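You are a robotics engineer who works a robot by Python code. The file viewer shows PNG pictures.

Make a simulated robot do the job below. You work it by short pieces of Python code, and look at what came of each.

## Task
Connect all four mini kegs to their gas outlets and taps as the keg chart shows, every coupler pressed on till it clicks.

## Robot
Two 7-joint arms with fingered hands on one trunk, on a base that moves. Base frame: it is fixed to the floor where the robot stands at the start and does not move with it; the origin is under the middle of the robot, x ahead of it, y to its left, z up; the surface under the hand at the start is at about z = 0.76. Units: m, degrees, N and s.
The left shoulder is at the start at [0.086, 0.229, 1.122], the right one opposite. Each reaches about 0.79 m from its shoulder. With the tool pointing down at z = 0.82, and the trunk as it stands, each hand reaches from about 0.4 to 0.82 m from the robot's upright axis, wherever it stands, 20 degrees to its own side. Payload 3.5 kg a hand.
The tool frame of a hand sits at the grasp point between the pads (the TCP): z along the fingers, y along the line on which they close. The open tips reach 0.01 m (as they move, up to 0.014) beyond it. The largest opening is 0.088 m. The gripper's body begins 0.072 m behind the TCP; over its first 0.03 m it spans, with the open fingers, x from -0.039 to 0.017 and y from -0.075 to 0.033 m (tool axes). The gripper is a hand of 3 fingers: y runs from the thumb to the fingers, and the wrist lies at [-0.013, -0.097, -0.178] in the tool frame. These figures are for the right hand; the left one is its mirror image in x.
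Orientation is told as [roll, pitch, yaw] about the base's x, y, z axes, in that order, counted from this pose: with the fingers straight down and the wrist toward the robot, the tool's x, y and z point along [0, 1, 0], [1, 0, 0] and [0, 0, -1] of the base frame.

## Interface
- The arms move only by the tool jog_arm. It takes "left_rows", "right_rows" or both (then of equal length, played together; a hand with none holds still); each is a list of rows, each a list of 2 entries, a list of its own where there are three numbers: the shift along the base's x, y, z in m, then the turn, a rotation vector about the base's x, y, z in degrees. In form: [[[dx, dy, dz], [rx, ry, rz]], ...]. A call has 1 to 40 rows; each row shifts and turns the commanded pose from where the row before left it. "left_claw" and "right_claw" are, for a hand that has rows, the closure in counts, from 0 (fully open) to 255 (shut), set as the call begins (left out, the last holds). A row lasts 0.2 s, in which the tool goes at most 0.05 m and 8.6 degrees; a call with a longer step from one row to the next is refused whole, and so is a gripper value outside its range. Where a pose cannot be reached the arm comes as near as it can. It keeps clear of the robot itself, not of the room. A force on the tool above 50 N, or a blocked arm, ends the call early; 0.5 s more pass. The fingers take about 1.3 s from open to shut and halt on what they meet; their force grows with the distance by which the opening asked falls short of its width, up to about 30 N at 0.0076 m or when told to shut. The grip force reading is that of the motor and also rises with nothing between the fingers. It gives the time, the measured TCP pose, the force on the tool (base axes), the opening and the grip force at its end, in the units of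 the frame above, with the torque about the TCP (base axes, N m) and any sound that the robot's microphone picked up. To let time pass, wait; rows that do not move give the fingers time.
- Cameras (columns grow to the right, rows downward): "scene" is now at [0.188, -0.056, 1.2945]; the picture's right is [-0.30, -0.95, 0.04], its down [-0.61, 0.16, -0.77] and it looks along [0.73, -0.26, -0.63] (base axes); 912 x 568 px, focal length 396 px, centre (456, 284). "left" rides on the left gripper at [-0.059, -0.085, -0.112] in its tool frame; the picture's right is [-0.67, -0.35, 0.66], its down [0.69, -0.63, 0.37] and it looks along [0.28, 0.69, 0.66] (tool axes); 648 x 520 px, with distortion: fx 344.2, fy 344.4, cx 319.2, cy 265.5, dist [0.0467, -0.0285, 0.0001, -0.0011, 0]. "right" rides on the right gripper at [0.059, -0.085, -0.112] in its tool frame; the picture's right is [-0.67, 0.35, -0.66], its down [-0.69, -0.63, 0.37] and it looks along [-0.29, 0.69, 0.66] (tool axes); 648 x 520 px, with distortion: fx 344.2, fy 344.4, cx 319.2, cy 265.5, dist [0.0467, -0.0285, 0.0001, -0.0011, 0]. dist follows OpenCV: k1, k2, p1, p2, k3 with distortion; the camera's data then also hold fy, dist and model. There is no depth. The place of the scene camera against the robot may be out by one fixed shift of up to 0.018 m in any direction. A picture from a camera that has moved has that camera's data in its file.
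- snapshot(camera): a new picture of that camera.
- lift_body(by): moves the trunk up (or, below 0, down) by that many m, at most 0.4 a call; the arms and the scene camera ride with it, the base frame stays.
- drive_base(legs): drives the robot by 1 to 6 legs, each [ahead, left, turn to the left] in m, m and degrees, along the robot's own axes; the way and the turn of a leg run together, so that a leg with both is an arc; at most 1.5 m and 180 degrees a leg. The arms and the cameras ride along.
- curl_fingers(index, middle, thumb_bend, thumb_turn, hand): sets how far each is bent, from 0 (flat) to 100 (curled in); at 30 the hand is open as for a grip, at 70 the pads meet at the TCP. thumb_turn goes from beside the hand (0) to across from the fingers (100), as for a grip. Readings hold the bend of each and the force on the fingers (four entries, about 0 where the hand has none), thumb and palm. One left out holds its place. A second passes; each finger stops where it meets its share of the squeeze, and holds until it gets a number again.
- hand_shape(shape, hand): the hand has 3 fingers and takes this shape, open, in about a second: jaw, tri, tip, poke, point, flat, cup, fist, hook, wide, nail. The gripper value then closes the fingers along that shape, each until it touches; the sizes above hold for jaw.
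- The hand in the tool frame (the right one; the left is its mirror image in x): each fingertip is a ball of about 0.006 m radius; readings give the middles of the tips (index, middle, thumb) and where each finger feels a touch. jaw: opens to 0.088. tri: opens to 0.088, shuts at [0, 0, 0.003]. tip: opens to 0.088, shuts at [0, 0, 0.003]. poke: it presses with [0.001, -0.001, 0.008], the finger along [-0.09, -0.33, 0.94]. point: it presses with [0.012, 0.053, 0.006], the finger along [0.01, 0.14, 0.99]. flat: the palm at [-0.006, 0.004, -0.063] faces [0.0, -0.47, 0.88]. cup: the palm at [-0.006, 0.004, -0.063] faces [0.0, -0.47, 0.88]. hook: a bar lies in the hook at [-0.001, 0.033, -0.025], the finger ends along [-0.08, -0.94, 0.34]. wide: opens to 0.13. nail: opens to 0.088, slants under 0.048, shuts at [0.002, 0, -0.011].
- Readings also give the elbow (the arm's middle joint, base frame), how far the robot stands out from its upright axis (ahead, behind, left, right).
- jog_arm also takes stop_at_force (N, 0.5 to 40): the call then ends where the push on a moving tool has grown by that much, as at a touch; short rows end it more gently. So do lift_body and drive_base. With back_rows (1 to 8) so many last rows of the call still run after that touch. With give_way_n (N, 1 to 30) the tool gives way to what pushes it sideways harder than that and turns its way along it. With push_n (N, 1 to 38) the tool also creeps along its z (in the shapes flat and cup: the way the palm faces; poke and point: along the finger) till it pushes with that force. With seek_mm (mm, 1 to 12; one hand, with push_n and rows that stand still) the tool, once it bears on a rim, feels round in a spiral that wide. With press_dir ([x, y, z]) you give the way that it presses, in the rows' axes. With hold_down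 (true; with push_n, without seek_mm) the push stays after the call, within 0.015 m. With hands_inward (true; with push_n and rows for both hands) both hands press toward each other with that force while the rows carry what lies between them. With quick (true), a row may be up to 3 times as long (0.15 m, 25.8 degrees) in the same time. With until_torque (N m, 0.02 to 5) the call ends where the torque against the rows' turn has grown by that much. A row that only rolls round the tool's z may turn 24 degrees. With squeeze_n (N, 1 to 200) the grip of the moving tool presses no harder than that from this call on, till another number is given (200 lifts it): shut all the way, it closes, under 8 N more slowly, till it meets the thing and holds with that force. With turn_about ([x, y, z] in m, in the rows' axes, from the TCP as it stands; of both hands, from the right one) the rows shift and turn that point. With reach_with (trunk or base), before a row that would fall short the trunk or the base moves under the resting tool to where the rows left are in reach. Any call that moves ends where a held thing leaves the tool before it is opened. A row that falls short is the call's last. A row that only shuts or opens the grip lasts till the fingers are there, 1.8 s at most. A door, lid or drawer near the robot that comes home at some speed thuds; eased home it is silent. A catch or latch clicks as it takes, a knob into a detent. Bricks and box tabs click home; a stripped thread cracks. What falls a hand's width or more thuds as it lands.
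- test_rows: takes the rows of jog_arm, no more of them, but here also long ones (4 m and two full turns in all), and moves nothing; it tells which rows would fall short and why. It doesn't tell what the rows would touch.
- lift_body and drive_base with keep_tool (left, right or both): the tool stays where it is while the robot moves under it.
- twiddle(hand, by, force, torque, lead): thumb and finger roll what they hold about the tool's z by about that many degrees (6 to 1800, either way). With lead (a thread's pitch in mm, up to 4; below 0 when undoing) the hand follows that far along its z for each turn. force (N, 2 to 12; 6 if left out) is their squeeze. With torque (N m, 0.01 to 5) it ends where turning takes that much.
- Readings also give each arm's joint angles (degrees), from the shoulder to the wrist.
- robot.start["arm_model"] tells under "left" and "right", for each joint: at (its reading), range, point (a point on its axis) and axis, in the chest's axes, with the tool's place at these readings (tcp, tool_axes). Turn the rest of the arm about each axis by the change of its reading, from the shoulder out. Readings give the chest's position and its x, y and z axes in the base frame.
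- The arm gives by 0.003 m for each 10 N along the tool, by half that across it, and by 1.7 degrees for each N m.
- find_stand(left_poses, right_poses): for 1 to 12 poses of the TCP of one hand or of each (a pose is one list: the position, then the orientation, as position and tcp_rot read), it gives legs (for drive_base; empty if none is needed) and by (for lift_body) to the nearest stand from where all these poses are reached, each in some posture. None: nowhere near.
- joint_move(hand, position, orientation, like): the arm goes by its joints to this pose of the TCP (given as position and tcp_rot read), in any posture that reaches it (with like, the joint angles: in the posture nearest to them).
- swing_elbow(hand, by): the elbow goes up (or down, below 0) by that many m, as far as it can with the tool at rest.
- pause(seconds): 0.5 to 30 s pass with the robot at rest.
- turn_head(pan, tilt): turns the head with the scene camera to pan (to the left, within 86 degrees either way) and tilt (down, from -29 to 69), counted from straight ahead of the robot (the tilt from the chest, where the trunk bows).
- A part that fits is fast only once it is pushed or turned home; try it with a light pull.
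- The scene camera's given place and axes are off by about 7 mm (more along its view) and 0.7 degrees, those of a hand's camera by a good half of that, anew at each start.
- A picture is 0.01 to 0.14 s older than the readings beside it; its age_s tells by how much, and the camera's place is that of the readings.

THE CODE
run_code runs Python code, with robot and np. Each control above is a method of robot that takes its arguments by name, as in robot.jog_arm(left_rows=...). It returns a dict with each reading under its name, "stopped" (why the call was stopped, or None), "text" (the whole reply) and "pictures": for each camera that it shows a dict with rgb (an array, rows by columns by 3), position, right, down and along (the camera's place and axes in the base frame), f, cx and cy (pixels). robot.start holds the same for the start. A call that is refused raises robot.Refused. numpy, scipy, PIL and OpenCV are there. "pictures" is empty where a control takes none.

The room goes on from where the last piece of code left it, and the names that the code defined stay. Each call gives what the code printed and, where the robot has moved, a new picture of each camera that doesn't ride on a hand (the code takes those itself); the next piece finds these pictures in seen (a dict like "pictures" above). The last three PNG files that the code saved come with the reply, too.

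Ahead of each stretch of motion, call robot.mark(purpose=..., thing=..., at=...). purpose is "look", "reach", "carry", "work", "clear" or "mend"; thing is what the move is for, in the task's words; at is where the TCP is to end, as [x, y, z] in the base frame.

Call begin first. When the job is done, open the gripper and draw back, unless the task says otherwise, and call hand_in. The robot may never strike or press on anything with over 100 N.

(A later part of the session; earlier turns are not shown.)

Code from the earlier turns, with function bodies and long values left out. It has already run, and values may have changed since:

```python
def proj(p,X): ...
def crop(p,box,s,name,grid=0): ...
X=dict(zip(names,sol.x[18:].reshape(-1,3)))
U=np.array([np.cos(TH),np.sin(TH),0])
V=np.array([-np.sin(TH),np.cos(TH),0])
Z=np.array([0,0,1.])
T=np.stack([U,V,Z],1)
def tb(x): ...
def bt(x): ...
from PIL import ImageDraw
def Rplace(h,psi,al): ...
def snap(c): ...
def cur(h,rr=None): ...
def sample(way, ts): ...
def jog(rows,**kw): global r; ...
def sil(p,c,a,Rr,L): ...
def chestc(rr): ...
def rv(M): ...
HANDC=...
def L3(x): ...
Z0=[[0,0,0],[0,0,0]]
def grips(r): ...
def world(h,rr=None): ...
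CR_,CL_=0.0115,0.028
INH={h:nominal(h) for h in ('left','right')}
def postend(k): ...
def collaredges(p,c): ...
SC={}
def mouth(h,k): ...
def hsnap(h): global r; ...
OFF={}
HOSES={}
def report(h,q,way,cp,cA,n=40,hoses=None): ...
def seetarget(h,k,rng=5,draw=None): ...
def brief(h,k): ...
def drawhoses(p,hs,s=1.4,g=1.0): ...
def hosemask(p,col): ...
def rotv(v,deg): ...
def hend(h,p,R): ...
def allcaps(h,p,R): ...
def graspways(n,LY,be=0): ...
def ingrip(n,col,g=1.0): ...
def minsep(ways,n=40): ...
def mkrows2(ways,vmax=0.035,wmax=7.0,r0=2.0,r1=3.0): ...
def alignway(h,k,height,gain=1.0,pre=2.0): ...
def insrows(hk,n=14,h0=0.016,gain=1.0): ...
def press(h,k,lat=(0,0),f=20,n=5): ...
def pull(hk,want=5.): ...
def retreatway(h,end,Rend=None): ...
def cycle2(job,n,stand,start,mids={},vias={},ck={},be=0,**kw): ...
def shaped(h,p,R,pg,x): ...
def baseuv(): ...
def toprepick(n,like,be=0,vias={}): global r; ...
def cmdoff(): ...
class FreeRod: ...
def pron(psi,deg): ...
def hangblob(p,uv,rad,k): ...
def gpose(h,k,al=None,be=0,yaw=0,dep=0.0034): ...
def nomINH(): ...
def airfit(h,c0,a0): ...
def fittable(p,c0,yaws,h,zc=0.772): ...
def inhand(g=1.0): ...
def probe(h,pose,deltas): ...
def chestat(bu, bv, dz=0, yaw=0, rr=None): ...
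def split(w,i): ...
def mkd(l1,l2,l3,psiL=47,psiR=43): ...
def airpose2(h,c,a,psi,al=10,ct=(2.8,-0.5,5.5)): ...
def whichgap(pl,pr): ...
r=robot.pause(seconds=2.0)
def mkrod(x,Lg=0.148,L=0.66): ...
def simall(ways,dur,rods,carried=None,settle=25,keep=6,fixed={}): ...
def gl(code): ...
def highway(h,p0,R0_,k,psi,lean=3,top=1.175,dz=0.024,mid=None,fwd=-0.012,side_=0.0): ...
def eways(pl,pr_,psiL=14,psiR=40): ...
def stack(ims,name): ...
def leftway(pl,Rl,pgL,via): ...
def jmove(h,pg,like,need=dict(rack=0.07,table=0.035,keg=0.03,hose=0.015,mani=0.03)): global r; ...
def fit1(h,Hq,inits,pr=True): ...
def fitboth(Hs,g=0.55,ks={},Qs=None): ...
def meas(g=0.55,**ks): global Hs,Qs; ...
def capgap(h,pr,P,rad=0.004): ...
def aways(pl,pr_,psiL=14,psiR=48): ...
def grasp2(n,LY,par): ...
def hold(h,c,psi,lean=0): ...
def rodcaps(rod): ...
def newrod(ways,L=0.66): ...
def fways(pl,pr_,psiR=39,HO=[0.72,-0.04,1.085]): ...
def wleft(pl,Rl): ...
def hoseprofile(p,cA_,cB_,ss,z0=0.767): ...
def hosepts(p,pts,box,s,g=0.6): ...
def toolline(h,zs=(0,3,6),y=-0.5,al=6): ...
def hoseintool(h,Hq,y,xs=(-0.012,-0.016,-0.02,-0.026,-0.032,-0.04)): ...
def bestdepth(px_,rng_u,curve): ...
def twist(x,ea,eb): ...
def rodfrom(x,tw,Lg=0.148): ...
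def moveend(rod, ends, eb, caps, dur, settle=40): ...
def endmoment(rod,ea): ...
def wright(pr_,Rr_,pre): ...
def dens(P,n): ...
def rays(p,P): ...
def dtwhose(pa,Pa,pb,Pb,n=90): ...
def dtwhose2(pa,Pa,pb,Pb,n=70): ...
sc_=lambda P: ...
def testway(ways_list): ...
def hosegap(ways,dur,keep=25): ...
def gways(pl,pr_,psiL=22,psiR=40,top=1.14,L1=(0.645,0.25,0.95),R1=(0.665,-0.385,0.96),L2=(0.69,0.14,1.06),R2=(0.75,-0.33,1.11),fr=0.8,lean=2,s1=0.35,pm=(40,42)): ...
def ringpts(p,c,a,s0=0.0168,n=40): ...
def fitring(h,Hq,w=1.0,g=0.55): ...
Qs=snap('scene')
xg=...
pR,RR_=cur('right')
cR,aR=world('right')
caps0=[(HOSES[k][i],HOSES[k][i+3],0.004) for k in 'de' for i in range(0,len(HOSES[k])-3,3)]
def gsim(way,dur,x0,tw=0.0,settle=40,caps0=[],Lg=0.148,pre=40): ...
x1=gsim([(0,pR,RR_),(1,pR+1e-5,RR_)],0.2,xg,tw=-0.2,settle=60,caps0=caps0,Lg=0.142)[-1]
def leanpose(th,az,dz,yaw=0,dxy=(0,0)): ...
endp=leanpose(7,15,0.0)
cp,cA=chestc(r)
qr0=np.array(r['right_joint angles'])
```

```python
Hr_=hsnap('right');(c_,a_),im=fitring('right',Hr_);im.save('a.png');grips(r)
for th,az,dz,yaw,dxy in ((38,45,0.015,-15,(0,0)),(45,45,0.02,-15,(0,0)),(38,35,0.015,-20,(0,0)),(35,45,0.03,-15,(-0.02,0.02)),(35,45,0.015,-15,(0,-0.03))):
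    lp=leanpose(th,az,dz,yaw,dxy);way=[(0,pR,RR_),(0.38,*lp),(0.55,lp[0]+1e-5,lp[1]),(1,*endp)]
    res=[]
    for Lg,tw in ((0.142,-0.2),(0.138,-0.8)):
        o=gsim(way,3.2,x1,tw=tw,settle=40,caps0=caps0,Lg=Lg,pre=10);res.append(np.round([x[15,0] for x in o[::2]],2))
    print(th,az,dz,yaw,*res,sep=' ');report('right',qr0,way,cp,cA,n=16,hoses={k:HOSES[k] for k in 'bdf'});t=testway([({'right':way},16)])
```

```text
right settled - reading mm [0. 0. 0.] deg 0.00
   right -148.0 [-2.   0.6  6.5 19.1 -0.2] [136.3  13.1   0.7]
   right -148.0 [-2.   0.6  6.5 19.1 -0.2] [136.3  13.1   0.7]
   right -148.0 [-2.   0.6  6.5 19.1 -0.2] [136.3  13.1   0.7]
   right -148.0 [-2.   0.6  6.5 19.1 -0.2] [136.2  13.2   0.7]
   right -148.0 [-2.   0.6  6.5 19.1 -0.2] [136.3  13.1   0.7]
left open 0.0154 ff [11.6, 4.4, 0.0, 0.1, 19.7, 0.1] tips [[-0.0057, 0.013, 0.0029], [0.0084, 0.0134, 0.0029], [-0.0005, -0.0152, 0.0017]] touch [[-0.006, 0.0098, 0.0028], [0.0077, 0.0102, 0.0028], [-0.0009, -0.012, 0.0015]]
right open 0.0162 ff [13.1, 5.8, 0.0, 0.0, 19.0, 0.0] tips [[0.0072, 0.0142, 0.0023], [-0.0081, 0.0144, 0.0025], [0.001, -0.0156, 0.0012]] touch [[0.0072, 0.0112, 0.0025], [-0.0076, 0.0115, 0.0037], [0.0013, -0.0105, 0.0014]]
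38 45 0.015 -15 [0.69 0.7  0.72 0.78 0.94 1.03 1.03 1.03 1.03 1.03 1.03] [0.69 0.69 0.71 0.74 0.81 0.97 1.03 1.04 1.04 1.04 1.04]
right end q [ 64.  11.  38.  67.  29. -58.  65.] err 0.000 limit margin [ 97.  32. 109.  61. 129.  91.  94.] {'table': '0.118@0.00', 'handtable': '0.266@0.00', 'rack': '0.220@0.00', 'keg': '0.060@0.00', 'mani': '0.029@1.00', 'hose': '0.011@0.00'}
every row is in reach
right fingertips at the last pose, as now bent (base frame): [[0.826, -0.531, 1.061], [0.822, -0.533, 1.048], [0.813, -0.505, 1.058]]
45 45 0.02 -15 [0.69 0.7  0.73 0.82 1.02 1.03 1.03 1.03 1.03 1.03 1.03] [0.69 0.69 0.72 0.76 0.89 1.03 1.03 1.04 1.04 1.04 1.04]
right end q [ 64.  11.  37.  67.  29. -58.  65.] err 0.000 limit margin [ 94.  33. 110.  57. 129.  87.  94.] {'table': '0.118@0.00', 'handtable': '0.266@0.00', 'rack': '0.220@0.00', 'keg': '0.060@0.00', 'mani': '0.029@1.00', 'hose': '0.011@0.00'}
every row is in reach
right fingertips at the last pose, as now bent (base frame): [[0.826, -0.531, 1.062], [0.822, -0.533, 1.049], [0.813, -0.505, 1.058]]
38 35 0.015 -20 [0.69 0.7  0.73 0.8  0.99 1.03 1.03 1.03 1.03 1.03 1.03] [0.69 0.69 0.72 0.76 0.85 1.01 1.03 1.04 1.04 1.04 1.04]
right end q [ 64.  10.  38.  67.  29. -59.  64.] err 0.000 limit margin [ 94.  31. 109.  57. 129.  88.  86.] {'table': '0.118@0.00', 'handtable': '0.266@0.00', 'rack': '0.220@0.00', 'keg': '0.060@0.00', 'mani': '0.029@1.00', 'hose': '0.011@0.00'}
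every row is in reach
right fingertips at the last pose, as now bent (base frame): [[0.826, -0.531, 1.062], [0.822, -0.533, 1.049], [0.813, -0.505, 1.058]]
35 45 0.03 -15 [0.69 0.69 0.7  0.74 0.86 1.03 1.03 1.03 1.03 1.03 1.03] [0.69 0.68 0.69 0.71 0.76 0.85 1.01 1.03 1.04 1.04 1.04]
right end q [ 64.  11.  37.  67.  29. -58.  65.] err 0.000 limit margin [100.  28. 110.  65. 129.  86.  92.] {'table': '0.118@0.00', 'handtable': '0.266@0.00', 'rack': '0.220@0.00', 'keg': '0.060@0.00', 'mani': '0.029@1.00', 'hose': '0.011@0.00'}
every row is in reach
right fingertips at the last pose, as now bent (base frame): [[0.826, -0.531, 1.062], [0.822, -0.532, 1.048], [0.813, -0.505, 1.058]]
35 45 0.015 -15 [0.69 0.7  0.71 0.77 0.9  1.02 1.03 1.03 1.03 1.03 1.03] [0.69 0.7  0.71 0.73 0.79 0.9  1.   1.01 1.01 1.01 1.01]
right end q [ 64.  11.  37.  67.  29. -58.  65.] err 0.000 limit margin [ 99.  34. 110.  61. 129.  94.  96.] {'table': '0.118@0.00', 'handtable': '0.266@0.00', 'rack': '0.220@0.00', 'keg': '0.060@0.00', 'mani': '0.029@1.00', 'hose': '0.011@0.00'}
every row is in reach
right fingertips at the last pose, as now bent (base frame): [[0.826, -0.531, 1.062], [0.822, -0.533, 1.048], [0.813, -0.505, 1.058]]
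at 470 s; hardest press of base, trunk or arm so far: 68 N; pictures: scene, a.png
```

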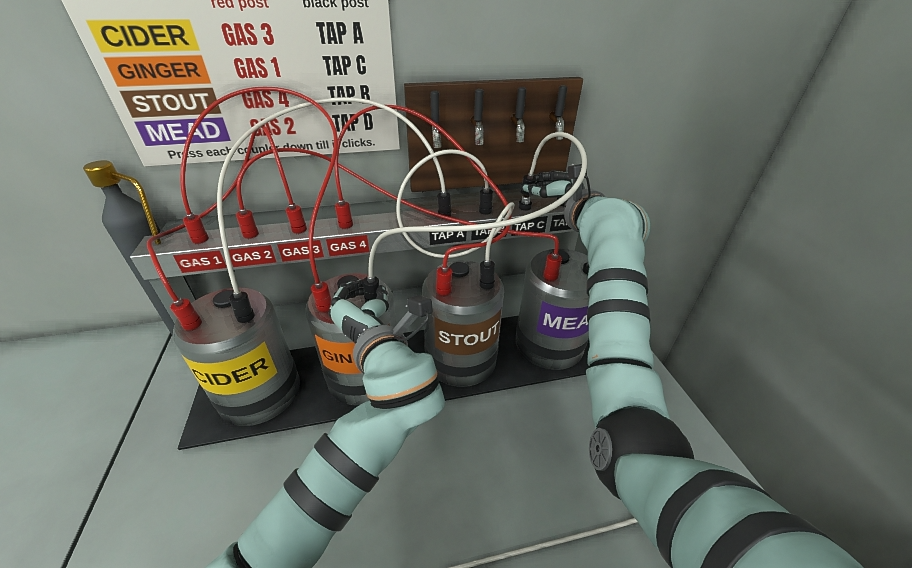

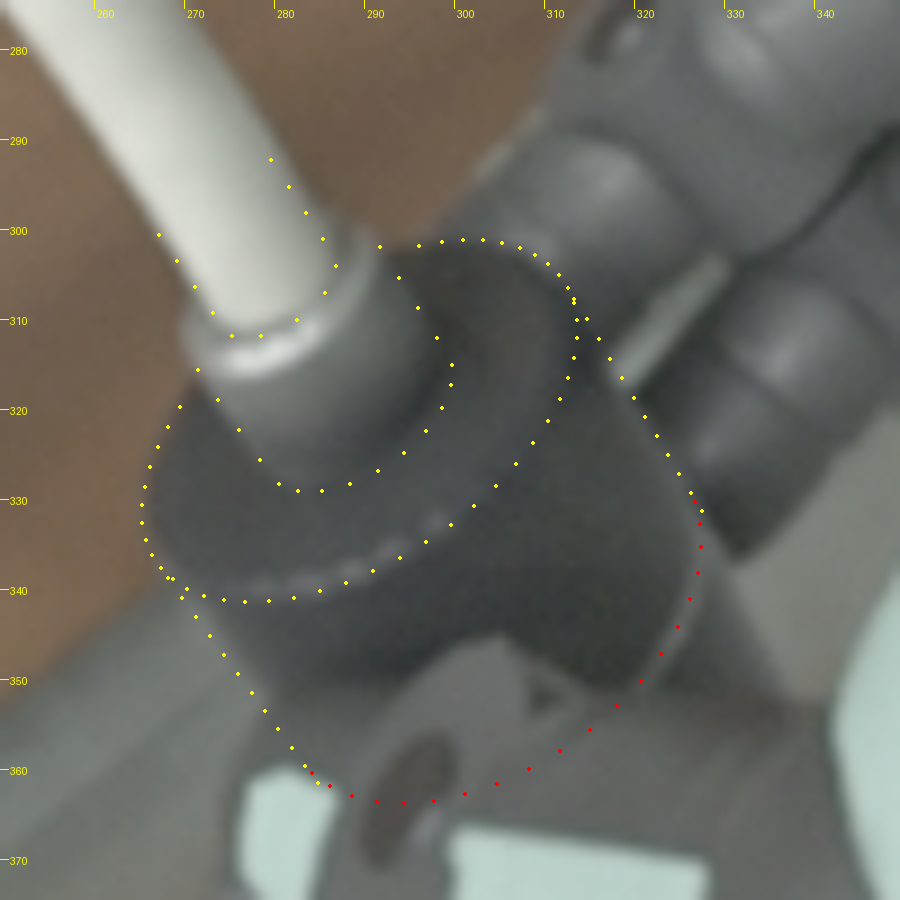

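```python
INH['right']=(c_,a_);SC['right']=1.0
mouth('right','TC');print('tilt',np.round(np.degrees(tb(world('right')[1])[:2]),1));dR=seetarget('right','TC',draw='c.png');o=cmdoff()
Qs=snap('scene');u,v=proj(Qs,X['TCc']+0.02*Z)[0].astype(int);box=(u-35,v-35,u+35,v+30);im=crop((255*(Qs['rgb']/255.)**0.65).astype(np.uint8),box,10,'/tmp/t.jpg',10);d=ImageDraw.Draw(im)
hh=(sil(Qs,*world('right'),CR_,CL_)-box[:2]+.5)*10;d.line([tuple(x) for x in np.vstack([hh,hh[:1]])],fill='yellow')
for x,y in (collaredges(Qs,X['TCc'])[0]-box[:2]+.5)*10: d.ellipse([x-1.2,y-1.2,x+1.2,y+1.2],fill='cyan')
im.save('b.png')
```

```text
right TC mouth - collar top, mm [-1.9  1.6 19. ]
tilt [-6.4 -3.2]
TC seen off by du,dv mm [-2.1  0.6] px (np.float64(0.75), np.float64(3.25)) pts 16 score 20
left aim - actual mm [-0.5 -1.5  2.6]
right aim - actual mm [ 0.4 -1.  -0.9]
at 470 s; hardest press of base, trunk or arm so far: 68 N; pictures: scene, c.png, b.png
```

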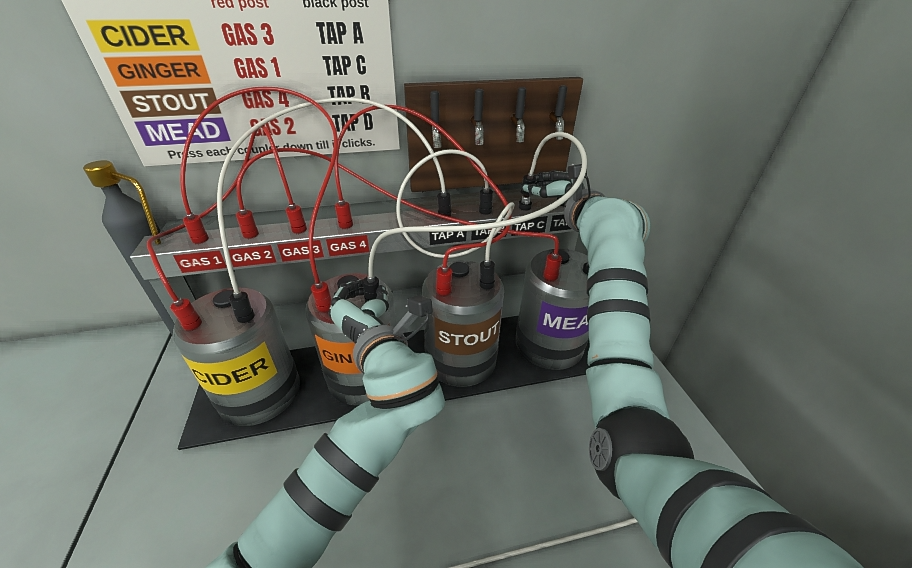

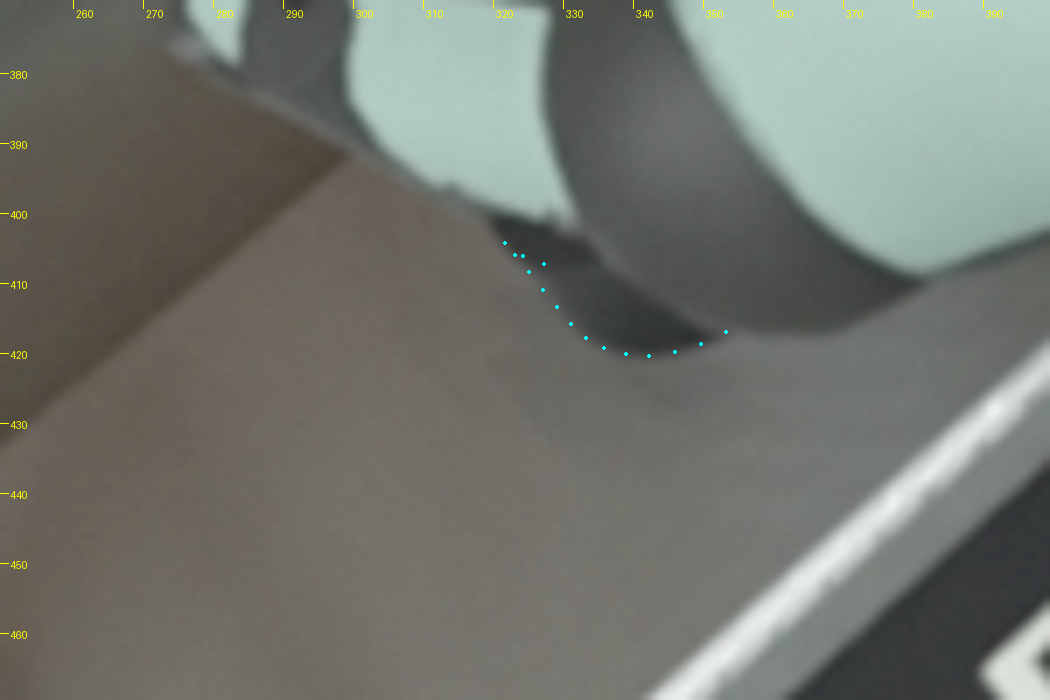

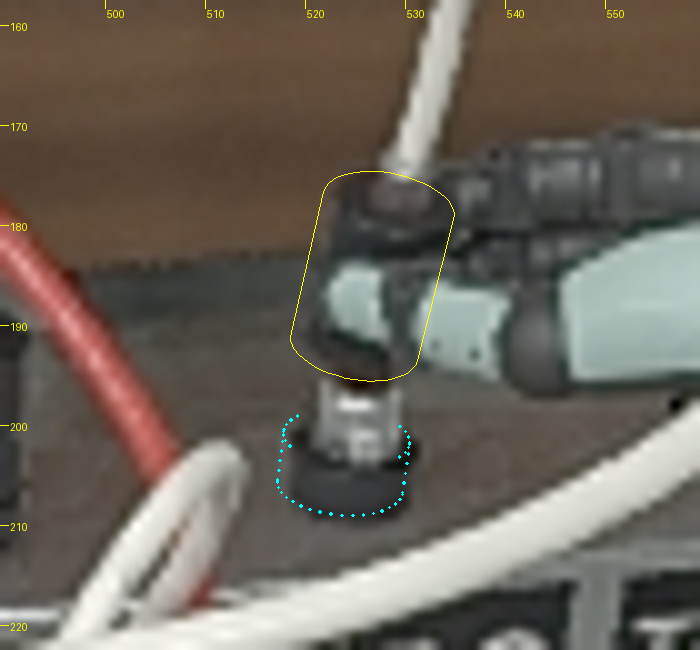

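```python
OFF['TC']=np.array([-0.0020,0.0010])
w=alignway('right','TC',0.0165,0.9);d=w[1][1]-w[0][1];rt=np.degrees(rv(w[1][2]@w[0][2].T));print(tb(d)*1000,tb(rt))
rr=[[L3(d*a),L3(rt*a)] for a in (.4,.4,.2)]+[[[0,0,-0.0010],[0,0,0]]]+[[[0,0,-0.0016],[0,0,0]]]*9
ll=[[[0,0,-0.0008],[0,0,0]]]*3+[Z0]*(len(rr)-3)
robot.mark(purpose='mend',thing='black coupler back onto TAP C',at=L3(w[1][1]-0.0165*Z))
jog({'left_rows':ll,'right_rows':rr},left_claw=168,stop_at_force=8);brief('right','TC');grips(r);print(tb(r['left_ft_force']))
Hr_=hsnap('right');(c_,a_),im=fitring('right',Hr_);im.save('a.png');INH['right']=(c_,a_);mouth('right','TC');print('tilt',np.round(np.degrees(tb(world('right')[1])[:2]),1))
Qs=snap('scene');crop((255*(Qs['rgb']/255.)**0.65).astype(np.uint8),box,10,'b.png',10)
```

```text
[ 1.26000783  0.69636433 -1.73219659] [-4.25062067  4.56744343 -0.21761962]
right TC mouth - collar top, mm [-3.2 -0.1  6.9]
   stopped None F [ 1.4 -0.5  5. ] open 0.0163 [] touch [[0.0058, 0.0107, 0.0034], [-0.0067, 0.0102, 0.0035], [0.0008, -0.0107, 0.0021]]
left open 0.0298 ff [0.0, 0.0, 0.0, 0.0, 0.0, 0.0] tips [[-0.0052, 0.0212, 0.0046], [0.0084, 0.0202, 0.003], [-0.0005, -0.0219, 0.0031]] touch None
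right open 0.0163 ff [13.7, 5.4, 0.0, 0.1, 17.8, 0.0] tips [[0.0058, 0.0148, 0.0028], [-0.0073, 0.0137, 0.0035], [0.001, -0.0156, 0.0012]] touch [[0.0058, 0.0107, 0.0034], [-0.0067, 0.0102, 0.0035], [0.0008, -0.0107, 0.0021]]
[ 0.59388774 -0.54524981  0.        ]
right settled - reading mm [ 0.5 -1.5  0.5] deg 0.21
   right -148.6 [-1.1 -0.2  5.6 18.   1.8] [134.7  14.5   0.3]
   right -148.6 [-1.1 -0.2  5.6 18.1  1.8] [134.7  14.6   0.3]
   right -148.6 [-1.2 -0.3  5.5 17.9  1.9] [134.7  14.6   0.3]
   right -148.6 [-1.2 -0.2  5.6 17.9  1.9] [134.7  14.6   0.3]
   right -148.6 [-1.2 -0.3  5.5 17.8  2. ] [134.7  14.5   0.3]
right TC mouth - collar top, mm [-4.3 -1.1  8.5]
tilt [-0.3  0.3]
at 475 s; hardest press of base, trunk or arm so far: 68 N; pictures: scene, a.png, b.png
```

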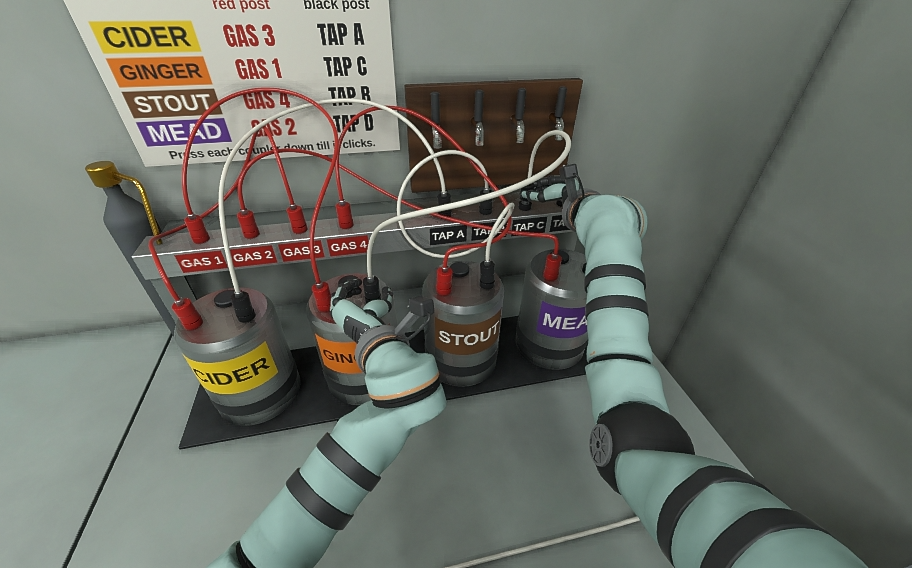

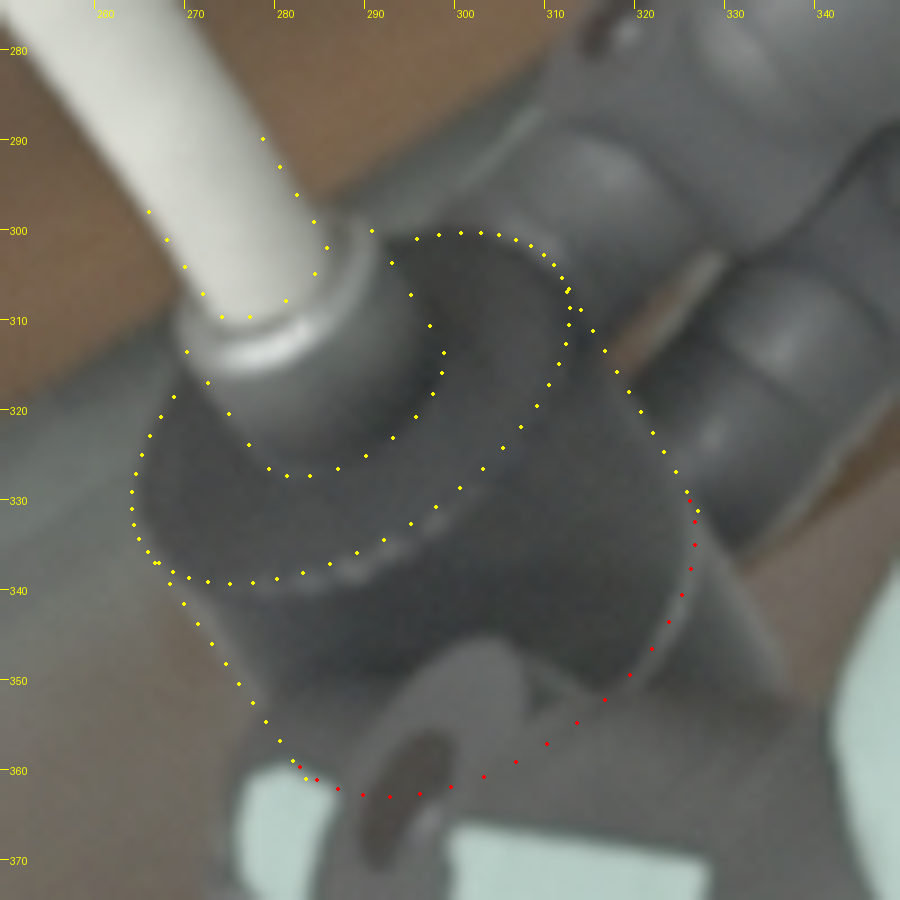

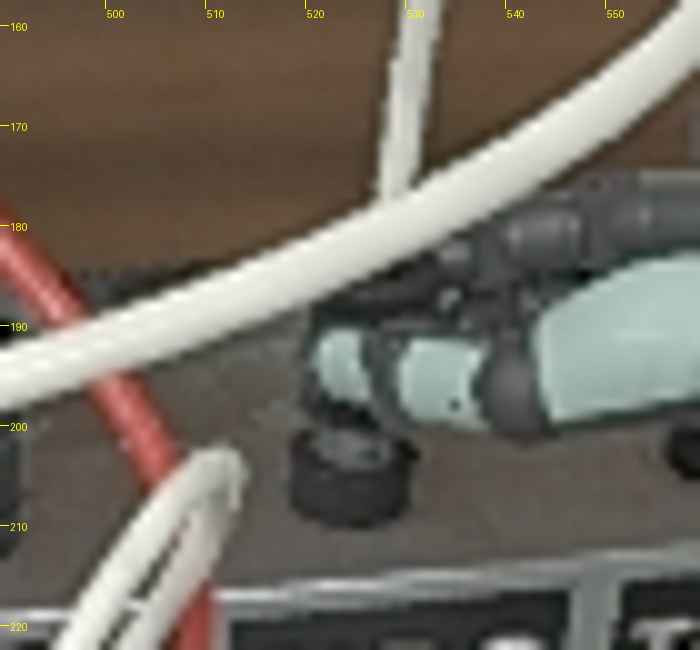

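```python
ok=press('right','TC',lat=(0.0006,-0.0001),f=20,n=9);print(ok);grips(r);print(tb(r['left_ft_force']));o=cmdoff()
```

```text
right TC mouth - collar top, mm [-4.  -1.7 -0.6]
   stopped None F [ 4.3 -3.2 13.8] open 0.0168 [] touch [[0.0069, 0.0117, 0.0028], [-0.0076, 0.0113, 0.004], [0.0033, -0.0085, 0.0025]]
False
left open 0.0298 ff [0.0, 0.0, 0.0, 0.1, 0.0, 0.1] tips [[-0.0052, 0.0212, 0.0046], [0.0084, 0.0202, 0.003], [-0.0005, -0.0219, 0.0031]] touch None
right open 0.0168 ff [16.3, 5.1, 0.1, 0.0, 16.5, 0.1] tips [[0.007, 0.0153, 0.003], [-0.0073, 0.0137, 0.0035], [0.0029, -0.0135, 0.0023]] touch [[0.0069, 0.0117, 0.0028], [-0.0076, 0.0113, 0.004], [0.0033, -0.0085, 0.0025]]
[ 0.24728268 -0.44592743  0.3       ]
left aim - actual mm [ 1.4  1.6 -0.9]
right aim - actual mm [  1.5   2.6 -12.3]
at 477 s; hardest press of base, trunk or arm so far: 68 N; pictures: scene
```

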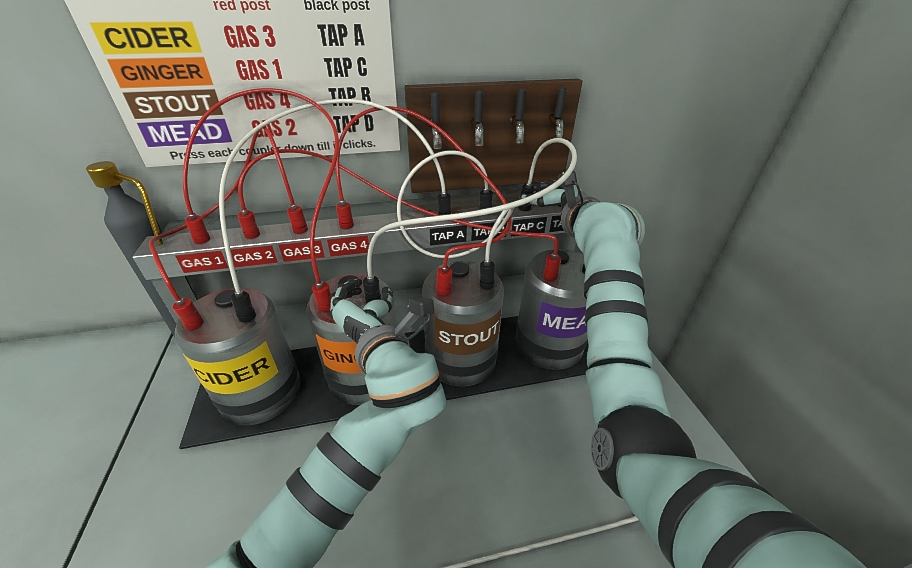

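```python
ok=press('right','TC',lat=(0.0010,-0.0008),f=23,n=6);print(ok);grips(r);print(tb(r['left_ft_force']));o=cmdoff()
Hr_=hsnap('right');(c_,a_),im=fitring('right',Hr_);im.save('a.png');INH['right']=(c_,a_);mouth('right','TC');print('tilt',np.round(np.degrees(tb(world('right')[1])[:2]),1))
Qs=snap('scene');crop((255*(Qs['rgb']/255.)**0.65).astype(np.uint8),box,10,'b.png',10)
```

```text
right TC mouth - collar top, mm [-4.2 -1.2 -6.8]
   stopped None F [ 2.8 -1.4 18.1] open 0.0168 ['heard: snap'] touch [[0.0056, 0.0128, 0.0034], [-0.0095, 0.012, 0.0061], [0.0053, -0.0102, 0.0024]]
True
left open 0.0298 ff [0.0, 0.1, 0.0, 0.1, 0.0, 0.0] tips [[-0.0052, 0.0212, 0.0046], [0.0084, 0.0202, 0.003], [-0.0005, -0.0219, 0.0031]] touch None
right open 0.0168 ff [12.4, 7.5, 0.0, 0.1, 16.7, 0.0] tips [[0.0058, 0.0155, 0.0047], [-0.0083, 0.0138, 0.0031], [0.0051, -0.0132, 0.0019]] touch [[0.0056, 0.0128, 0.0034], [-0.0095, 0.012, 0.0061], [0.0053, -0.0102, 0.0024]]
[ 0.42970252 -1.01752432 -0.6       ]
left aim - actual mm [ 0.2  0.4 -1.6]
right aim - actual mm [  2.8   0.5 -14.3]
right settled - reading mm [1.  0.9 1.8] deg 0.15
   right -92.9 [-1.7  1.   5.6 11.8  3. ] [87.5  6.1  0.3]
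   right -92.9 [-1.7  1.   5.6 11.8  3. ] [87.5  6.1  0.3]
   right -92.9 [-1.8  1.1  5.6 11.8  3. ] [87.5  6.1  0.3]
   right -92.8 [-1.7  1.   5.5 11.6  2.9] [87.3  6.   0.3]
   right -92.6 [-2.1  1.2  6.  10.9  4.1] [88.   6.   0.7]
right TC mouth - collar top, mm [-3.7 -2.2 -5.5]
tilt [4.4 3.4]
at 478 s; hardest press of base, trunk or arm so far: 68 N; pictures: scene, a.png, b.png
```

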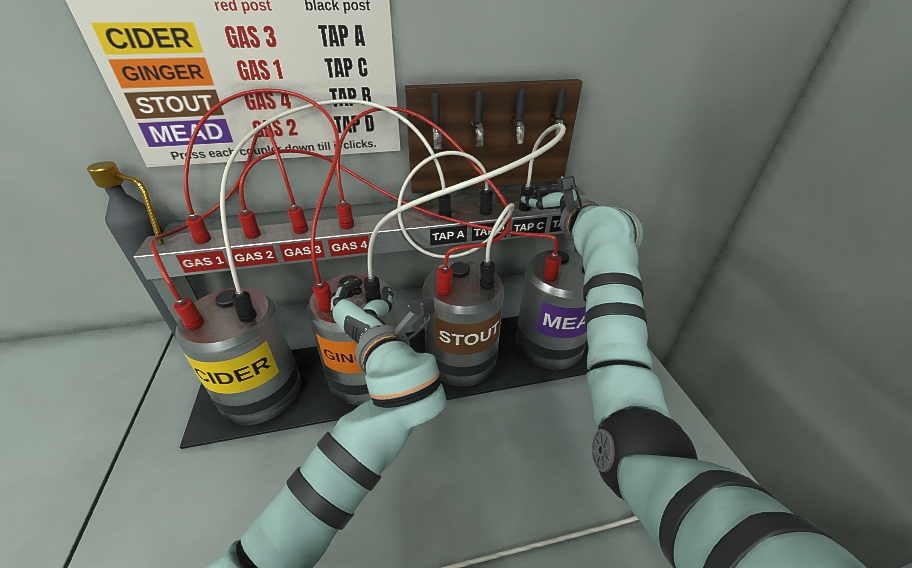

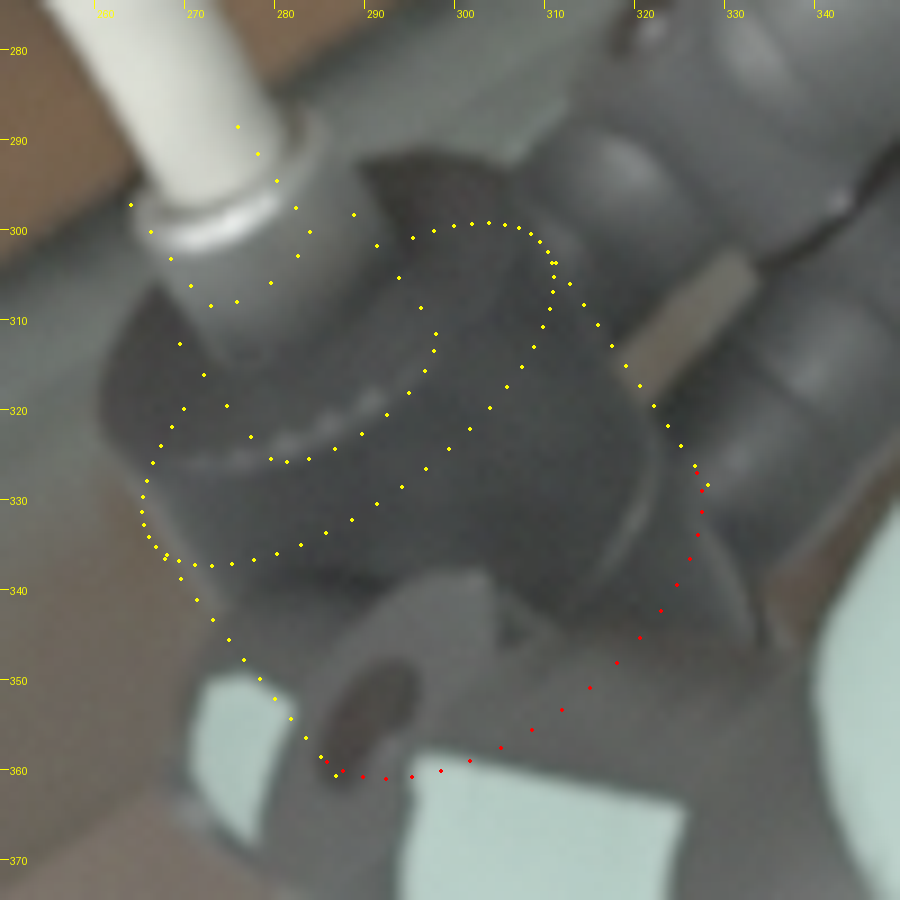

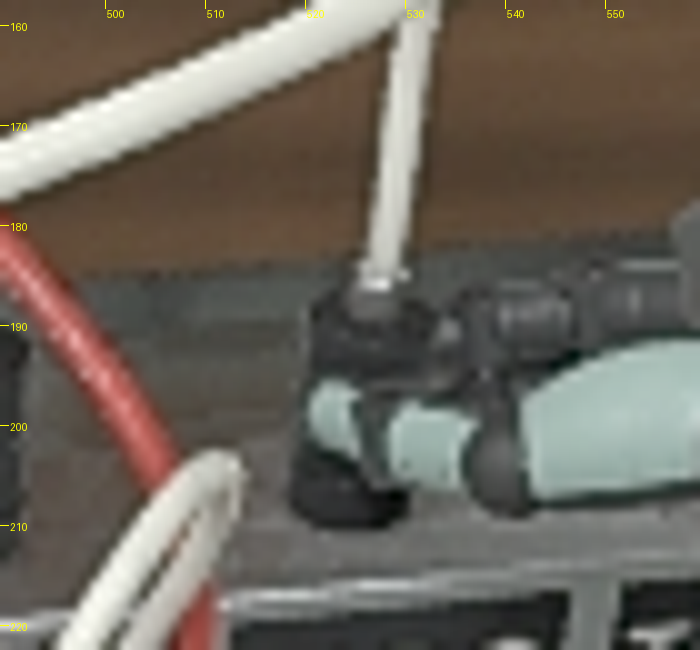

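```python
robot.mark(purpose='work',thing='light pull on the TAP C coupler',at=L3(cur('right')[0]+0.007*Z))
jog({'right_rows':[[[0,0,d_],[0,0,0]] for d_ in (0.006,0.006,0.005,0.003,0.0015)]+[Z0]*2});brief('right','TC');print(r['right_mean force']);grips(r);o=cmdoff()
Qs=snap('scene');crop((255*(Qs['rgb']/255.)**0.65).astype(np.uint8),box,10,'b.png',10)
```

```text
right TC mouth - collar top, mm [-2.4 -2.6 -3. ]
   stopped None F [-3.3 -0.9 -3.9] open 0.0168 [] touch [[0.0042, 0.0116, 0.003], [-0.0101, 0.0107, 0.0045], [0.003, -0.0107, 0.0022]]
[-3.88, 0.1, -4.03]
left open 0.0298 ff [0.0, 0.0, 0.1, 0.0, 0.0, 0.0] tips [[-0.0052, 0.0212, 0.0046], [0.0084, 0.0202, 0.003], [-0.0005, -0.0219, 0.0031]] touch None
right open 0.0168 ff [12.6, 5.8, 0.0, 0.0, 19.4, 0.1] tips [[0.0044, 0.0153, 0.0033], [-0.0095, 0.0129, 0.0027], [0.0025, -0.0138, 0.001]] touch [[0.0042, 0.0116, 0.003], [-0.0101, 0.0107, 0.0045], [0.003, -0.0107, 0.0022]]
left aim - actual mm [-0.2  0.8 -1.7]
right aim - actual mm [0.2 0.9 3.2]
at 480 s; hardest press of base, trunk or arm so far: 68 N; pictures: scene, b.png
```

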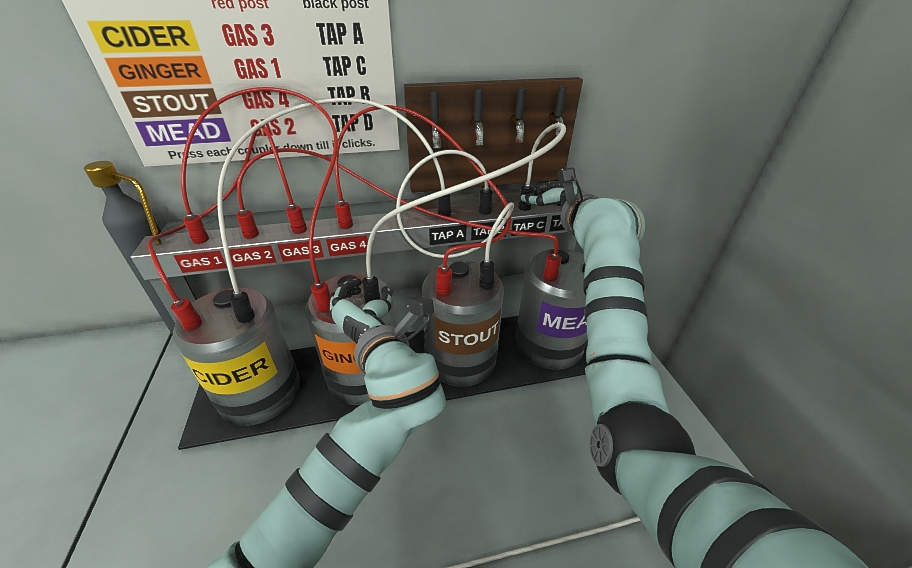

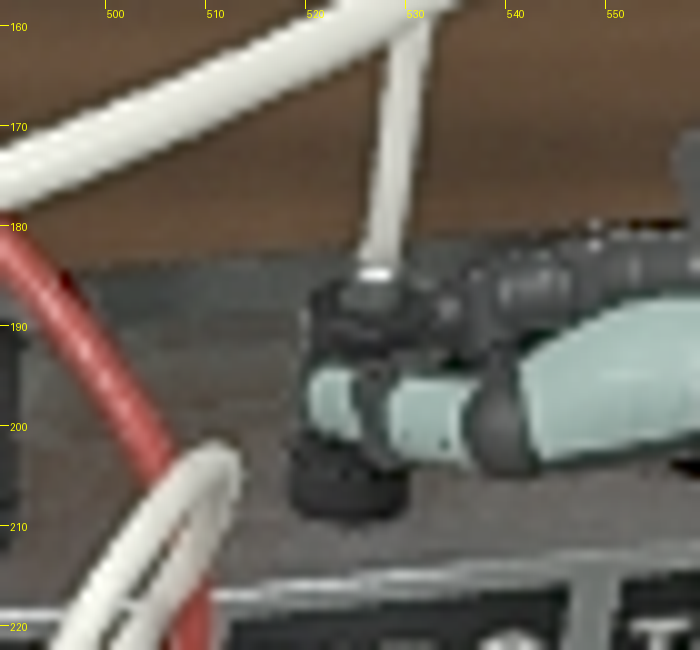

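```python
def gsim2(ways,dur,x0,tw=0.0,settle=40,caps0=[],Lg=0.142,pre=30,every=10):
    rod=mkrod(x0.copy(),Lg=Lg,L=0.66);n=int(dur/0.02);S_={h:sample(w,np.linspace(0,1,n)) for h,w in ways.items()};S_={h:(P,Rs.as_matrix()) for h,(P,Rs) in S_.items()};o=[]
    for j,i in enumerate([0]*pre+list(range(n))+[n-1]*settle):
        rod.step(postend('GB'),postend('TC'),[c for h in S_ for c in allcaps(h,S_[h][0][i],S_[h][1][i])]+caps0)
        if j==0: rod.tw0-=tw
        if j%every==every-1: o.append(rod.x.copy())
    return o
pL,RL_=cur('left');pR,RR_=cur('right')
still={'left':[(0,pL,RL_),(1,pL+1e-5,RL_)],'right':[(0,pR,RR_),(1,pR+1e-5,RR_)]}
x2=gsim2(still,0.2,x1,tw=-0.2,settle=80,caps0=caps0)[-1];print(np.round(x2[::3],3))
Qs=snap('scene');drawhoses(Qs,[x2],2.0).crop((600,100,1400,700)).save('a.png')
```

```text
[[ 0.802  0.046  1.003]
 [ 0.783  0.032  1.061]
 [ 0.744 -0.004  1.097]
 [ 0.709 -0.056  1.114]
 [ 0.691 -0.119  1.123]
 [ 0.703 -0.182  1.133]
 [ 0.743 -0.231  1.146]
 [ 0.802 -0.257  1.155]
 [ 0.866 -0.26   1.148]
 [ 0.921 -0.251  1.116]
 [ 0.944 -0.243  1.057]]
at 480 s; hardest press of base, trunk or arm so far: 68 N; pictures: a.png
```

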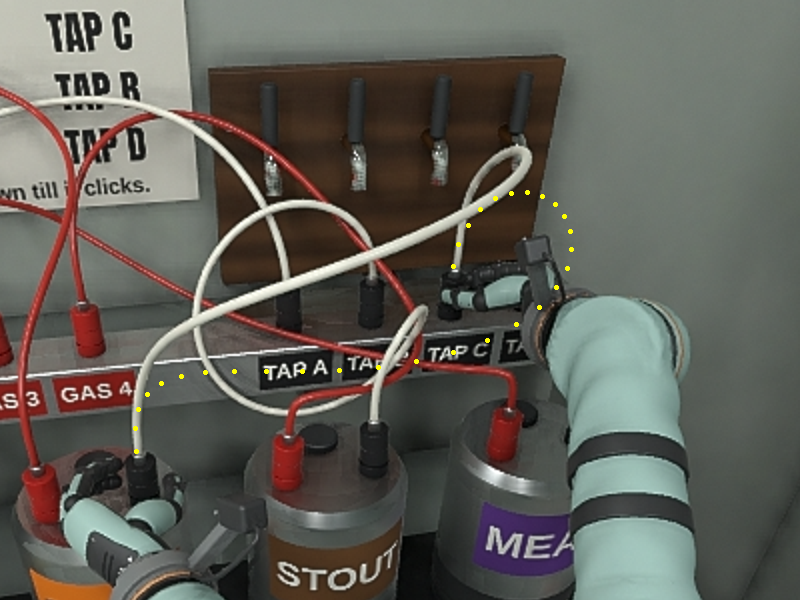

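```python
xs=[]
for Lg,tw in ((0.148,0),(0.151,0),(0.148,0.8)):
    x2=gsim2(still,0.2,x1,tw=tw,settle=110,caps0=caps0,Lg=Lg)[-1];xs.append(x2);print(Lg,tw,np.round(x2[5::5],3).tolist())
drawhoses(Qs,xs,2.0).crop((600,100,1400,700)).save('a.png');print(HANDC)
```

```text
0.148 0 [[0.768, 0.021, 1.099], [0.722, -0.053, 1.16], [0.729, -0.154, 1.194], [0.805, -0.229, 1.196], [0.9, -0.249, 1.152], [0.944, -0.243, 1.057]]
0.151 0 [[0.777, 0.028, 1.104], [0.743, -0.038, 1.182], [0.757, -0.134, 1.225], [0.828, -0.213, 1.218], [0.909, -0.244, 1.157], [0.944, -0.243, 1.057]]
0.148 0.8 [[0.769, 0.026, 1.101], [0.724, -0.045, 1.166], [0.732, -0.145, 1.2], [0.807, -0.221, 1.199], [0.9, -0.246, 1.152], [0.944, -0.243, 1.057]]
[((0.005, 0.018, 0.003), (0.012, 0.036, -0.03), 0.008), ((-0.009, 0.018, 0.003), (-0.014, 0.036, -0.03), 0.008), ((0.012, 0.036, -0.03), (0.008, 0.02, -0.07), 0.01), ((-0.014, 0.036, -0.03), (-0.014, 0.02, -0.07), 0.01), ((0, -0.018, 0.002), (0, -0.036, -0.025), 0.009), ((0, -0.036, -0.025), (0, -0.035, -0.08), 0.016), ((-0.008, 0.0, -0.08), (-0.013, -0.05, -0.12), 0.026), ((-0.013, -0.06, -0.13), (-0.013, -0.097, -0.178), 0.042)]
at 480 s; hardest press of base, trunk or arm so far: 68 N; pictures: a.png
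```

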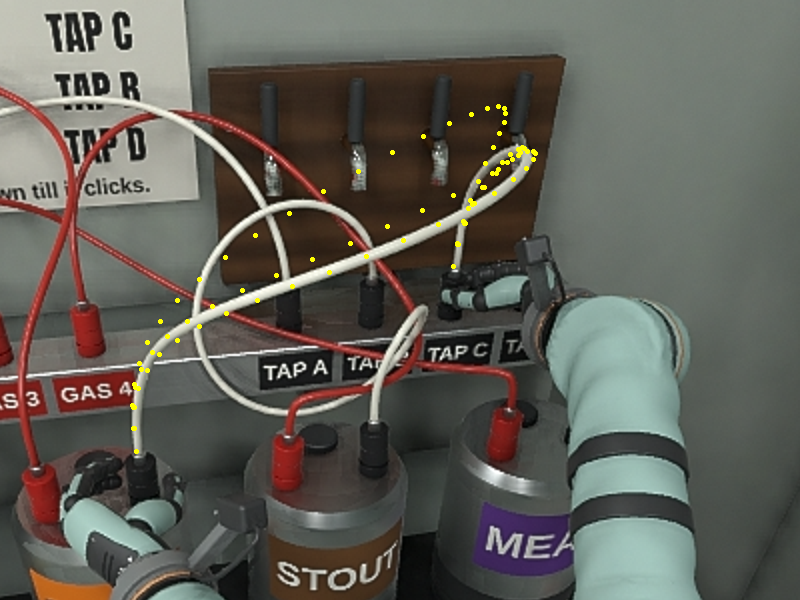

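```python
x2=xs[0];cp,cA=chestc(r);ql0=np.array(r['left_joint angles']);qr0=np.array(r['right_joint angles'])
def Lp(c,psi,al=10): return bt(c),Rplace('left',psi,al)
caps1=caps0+[(HOSES['a'][i],HOSES['a'][i+3],0.004) for i in range(0,57,3)]
def nudge(c1,c2,c3,p1,p2,p3):
    return [(0,pL,RL_),(0.22,*Lp(c1,p1)),(0.48,*Lp(c2,p2)),(0.62,*Lp(np.array(c2)+[0.002,0.001,0.003],p2)),(1,*Lp(c3,p3))]
cands={'A':nudge((0.80,0.046,1.04),(0.825,0.055,1.09),(0.72,0.11,1.07),28,40,40),
       'B':nudge((0.80,0.046,1.04),(0.84,0.045,1.10),(0.72,0.11,1.07),28,45,42),
       'C':nudge((0.80,0.044,1.045),(0.83,0.03,1.12),(0.72,0.10,1.09),30,50,45),
       'D':nudge((0.80,0.044,1.045),(0.85,0.03,1.11),(0.72,0.10,1.09),28,40,40)}
for k,w in cands.items():
    o=gsim2({'left':w},3.0,x2,settle=60,caps0=caps1,Lg=0.148,pre=10,every=20);print(k,np.round([x[15,0] for x in o],2),np.round(o[-1][15],2))
    report('left',ql0,w,cp,cA,n=20);t=testway([({'left':w},20)])
```

```text
A [0.73 0.73 0.73 0.79 0.87 0.89 0.93 0.96 0.98 1.   1.  ] [ 1.   -0.02  1.2 ]
left end q [ 37.   9. -26. 121.  -0. -85. 144.] err 0.000 limit margin [103.  18. 114.  23. 133.  78.   2.] {'table': '0.038@1.00', 'handtable': '0.186@0.00', 'rack': '1.000@0.00', 'keg': '0.006@0.00', 'mani': '0.093@0.37', 'hose': '-0.010@0.84'}
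every row is in reach
B [0.73 0.73 0.73 0.82 0.93 0.97 0.99 1.   1.   1.   1.  ] [ 1.   -0.02  1.2 ]
left end q [ 37.  11. -26. 122.   2. -84. 143.] err 0.000 limit margin [103.  18. 114.  22. 133.  78.   2.] {'table': '0.039@1.00', 'handtable': '0.186@0.00', 'rack': '1.000@0.00', 'keg': '0.006@0.00', 'mani': '0.089@0.37', 'hose': '-0.016@0.58'}
every row is in reach
C [0.73 0.73 0.73 0.82 0.88 0.9  0.92 0.95 0.97 0.99 1.  ] [ 1.   -0.02  1.2 ]
left end q [ 40.  10. -24. 122.   8. -85. 141.] err 0.000 limit margin [106.  18. 114.  22. 133.  78.   2.] {'table': '0.046@1.00', 'handtable': '0.186@0.00', 'rack': '1.000@0.00', 'keg': '0.006@0.00', 'mani': '0.094@0.11', 'hose': '-0.013@0.42'}
every row is in reach
D [0.73 0.73 0.74 0.82 0.89 0.92 0.94 0.97 0.99 1.   1.  ] [ 1.   -0.02  1.2 ]
left end q [ 40.   6. -25. 121.   1. -89. 142.] err 0.000 limit margin [106.  18. 114.  23. 133.  75.   2.] {'table': '0.043@1.00', 'handtable': '0.186@0.00', 'rack': '1.000@0.00', 'keg': '0.006@0.00', 'mani': '0.091@0.37', 'hose': '-0.013@0.63'}
every row is in reach
at 480 s; hardest press of base, trunk or arm so far: 68 N; pictures: scene
```

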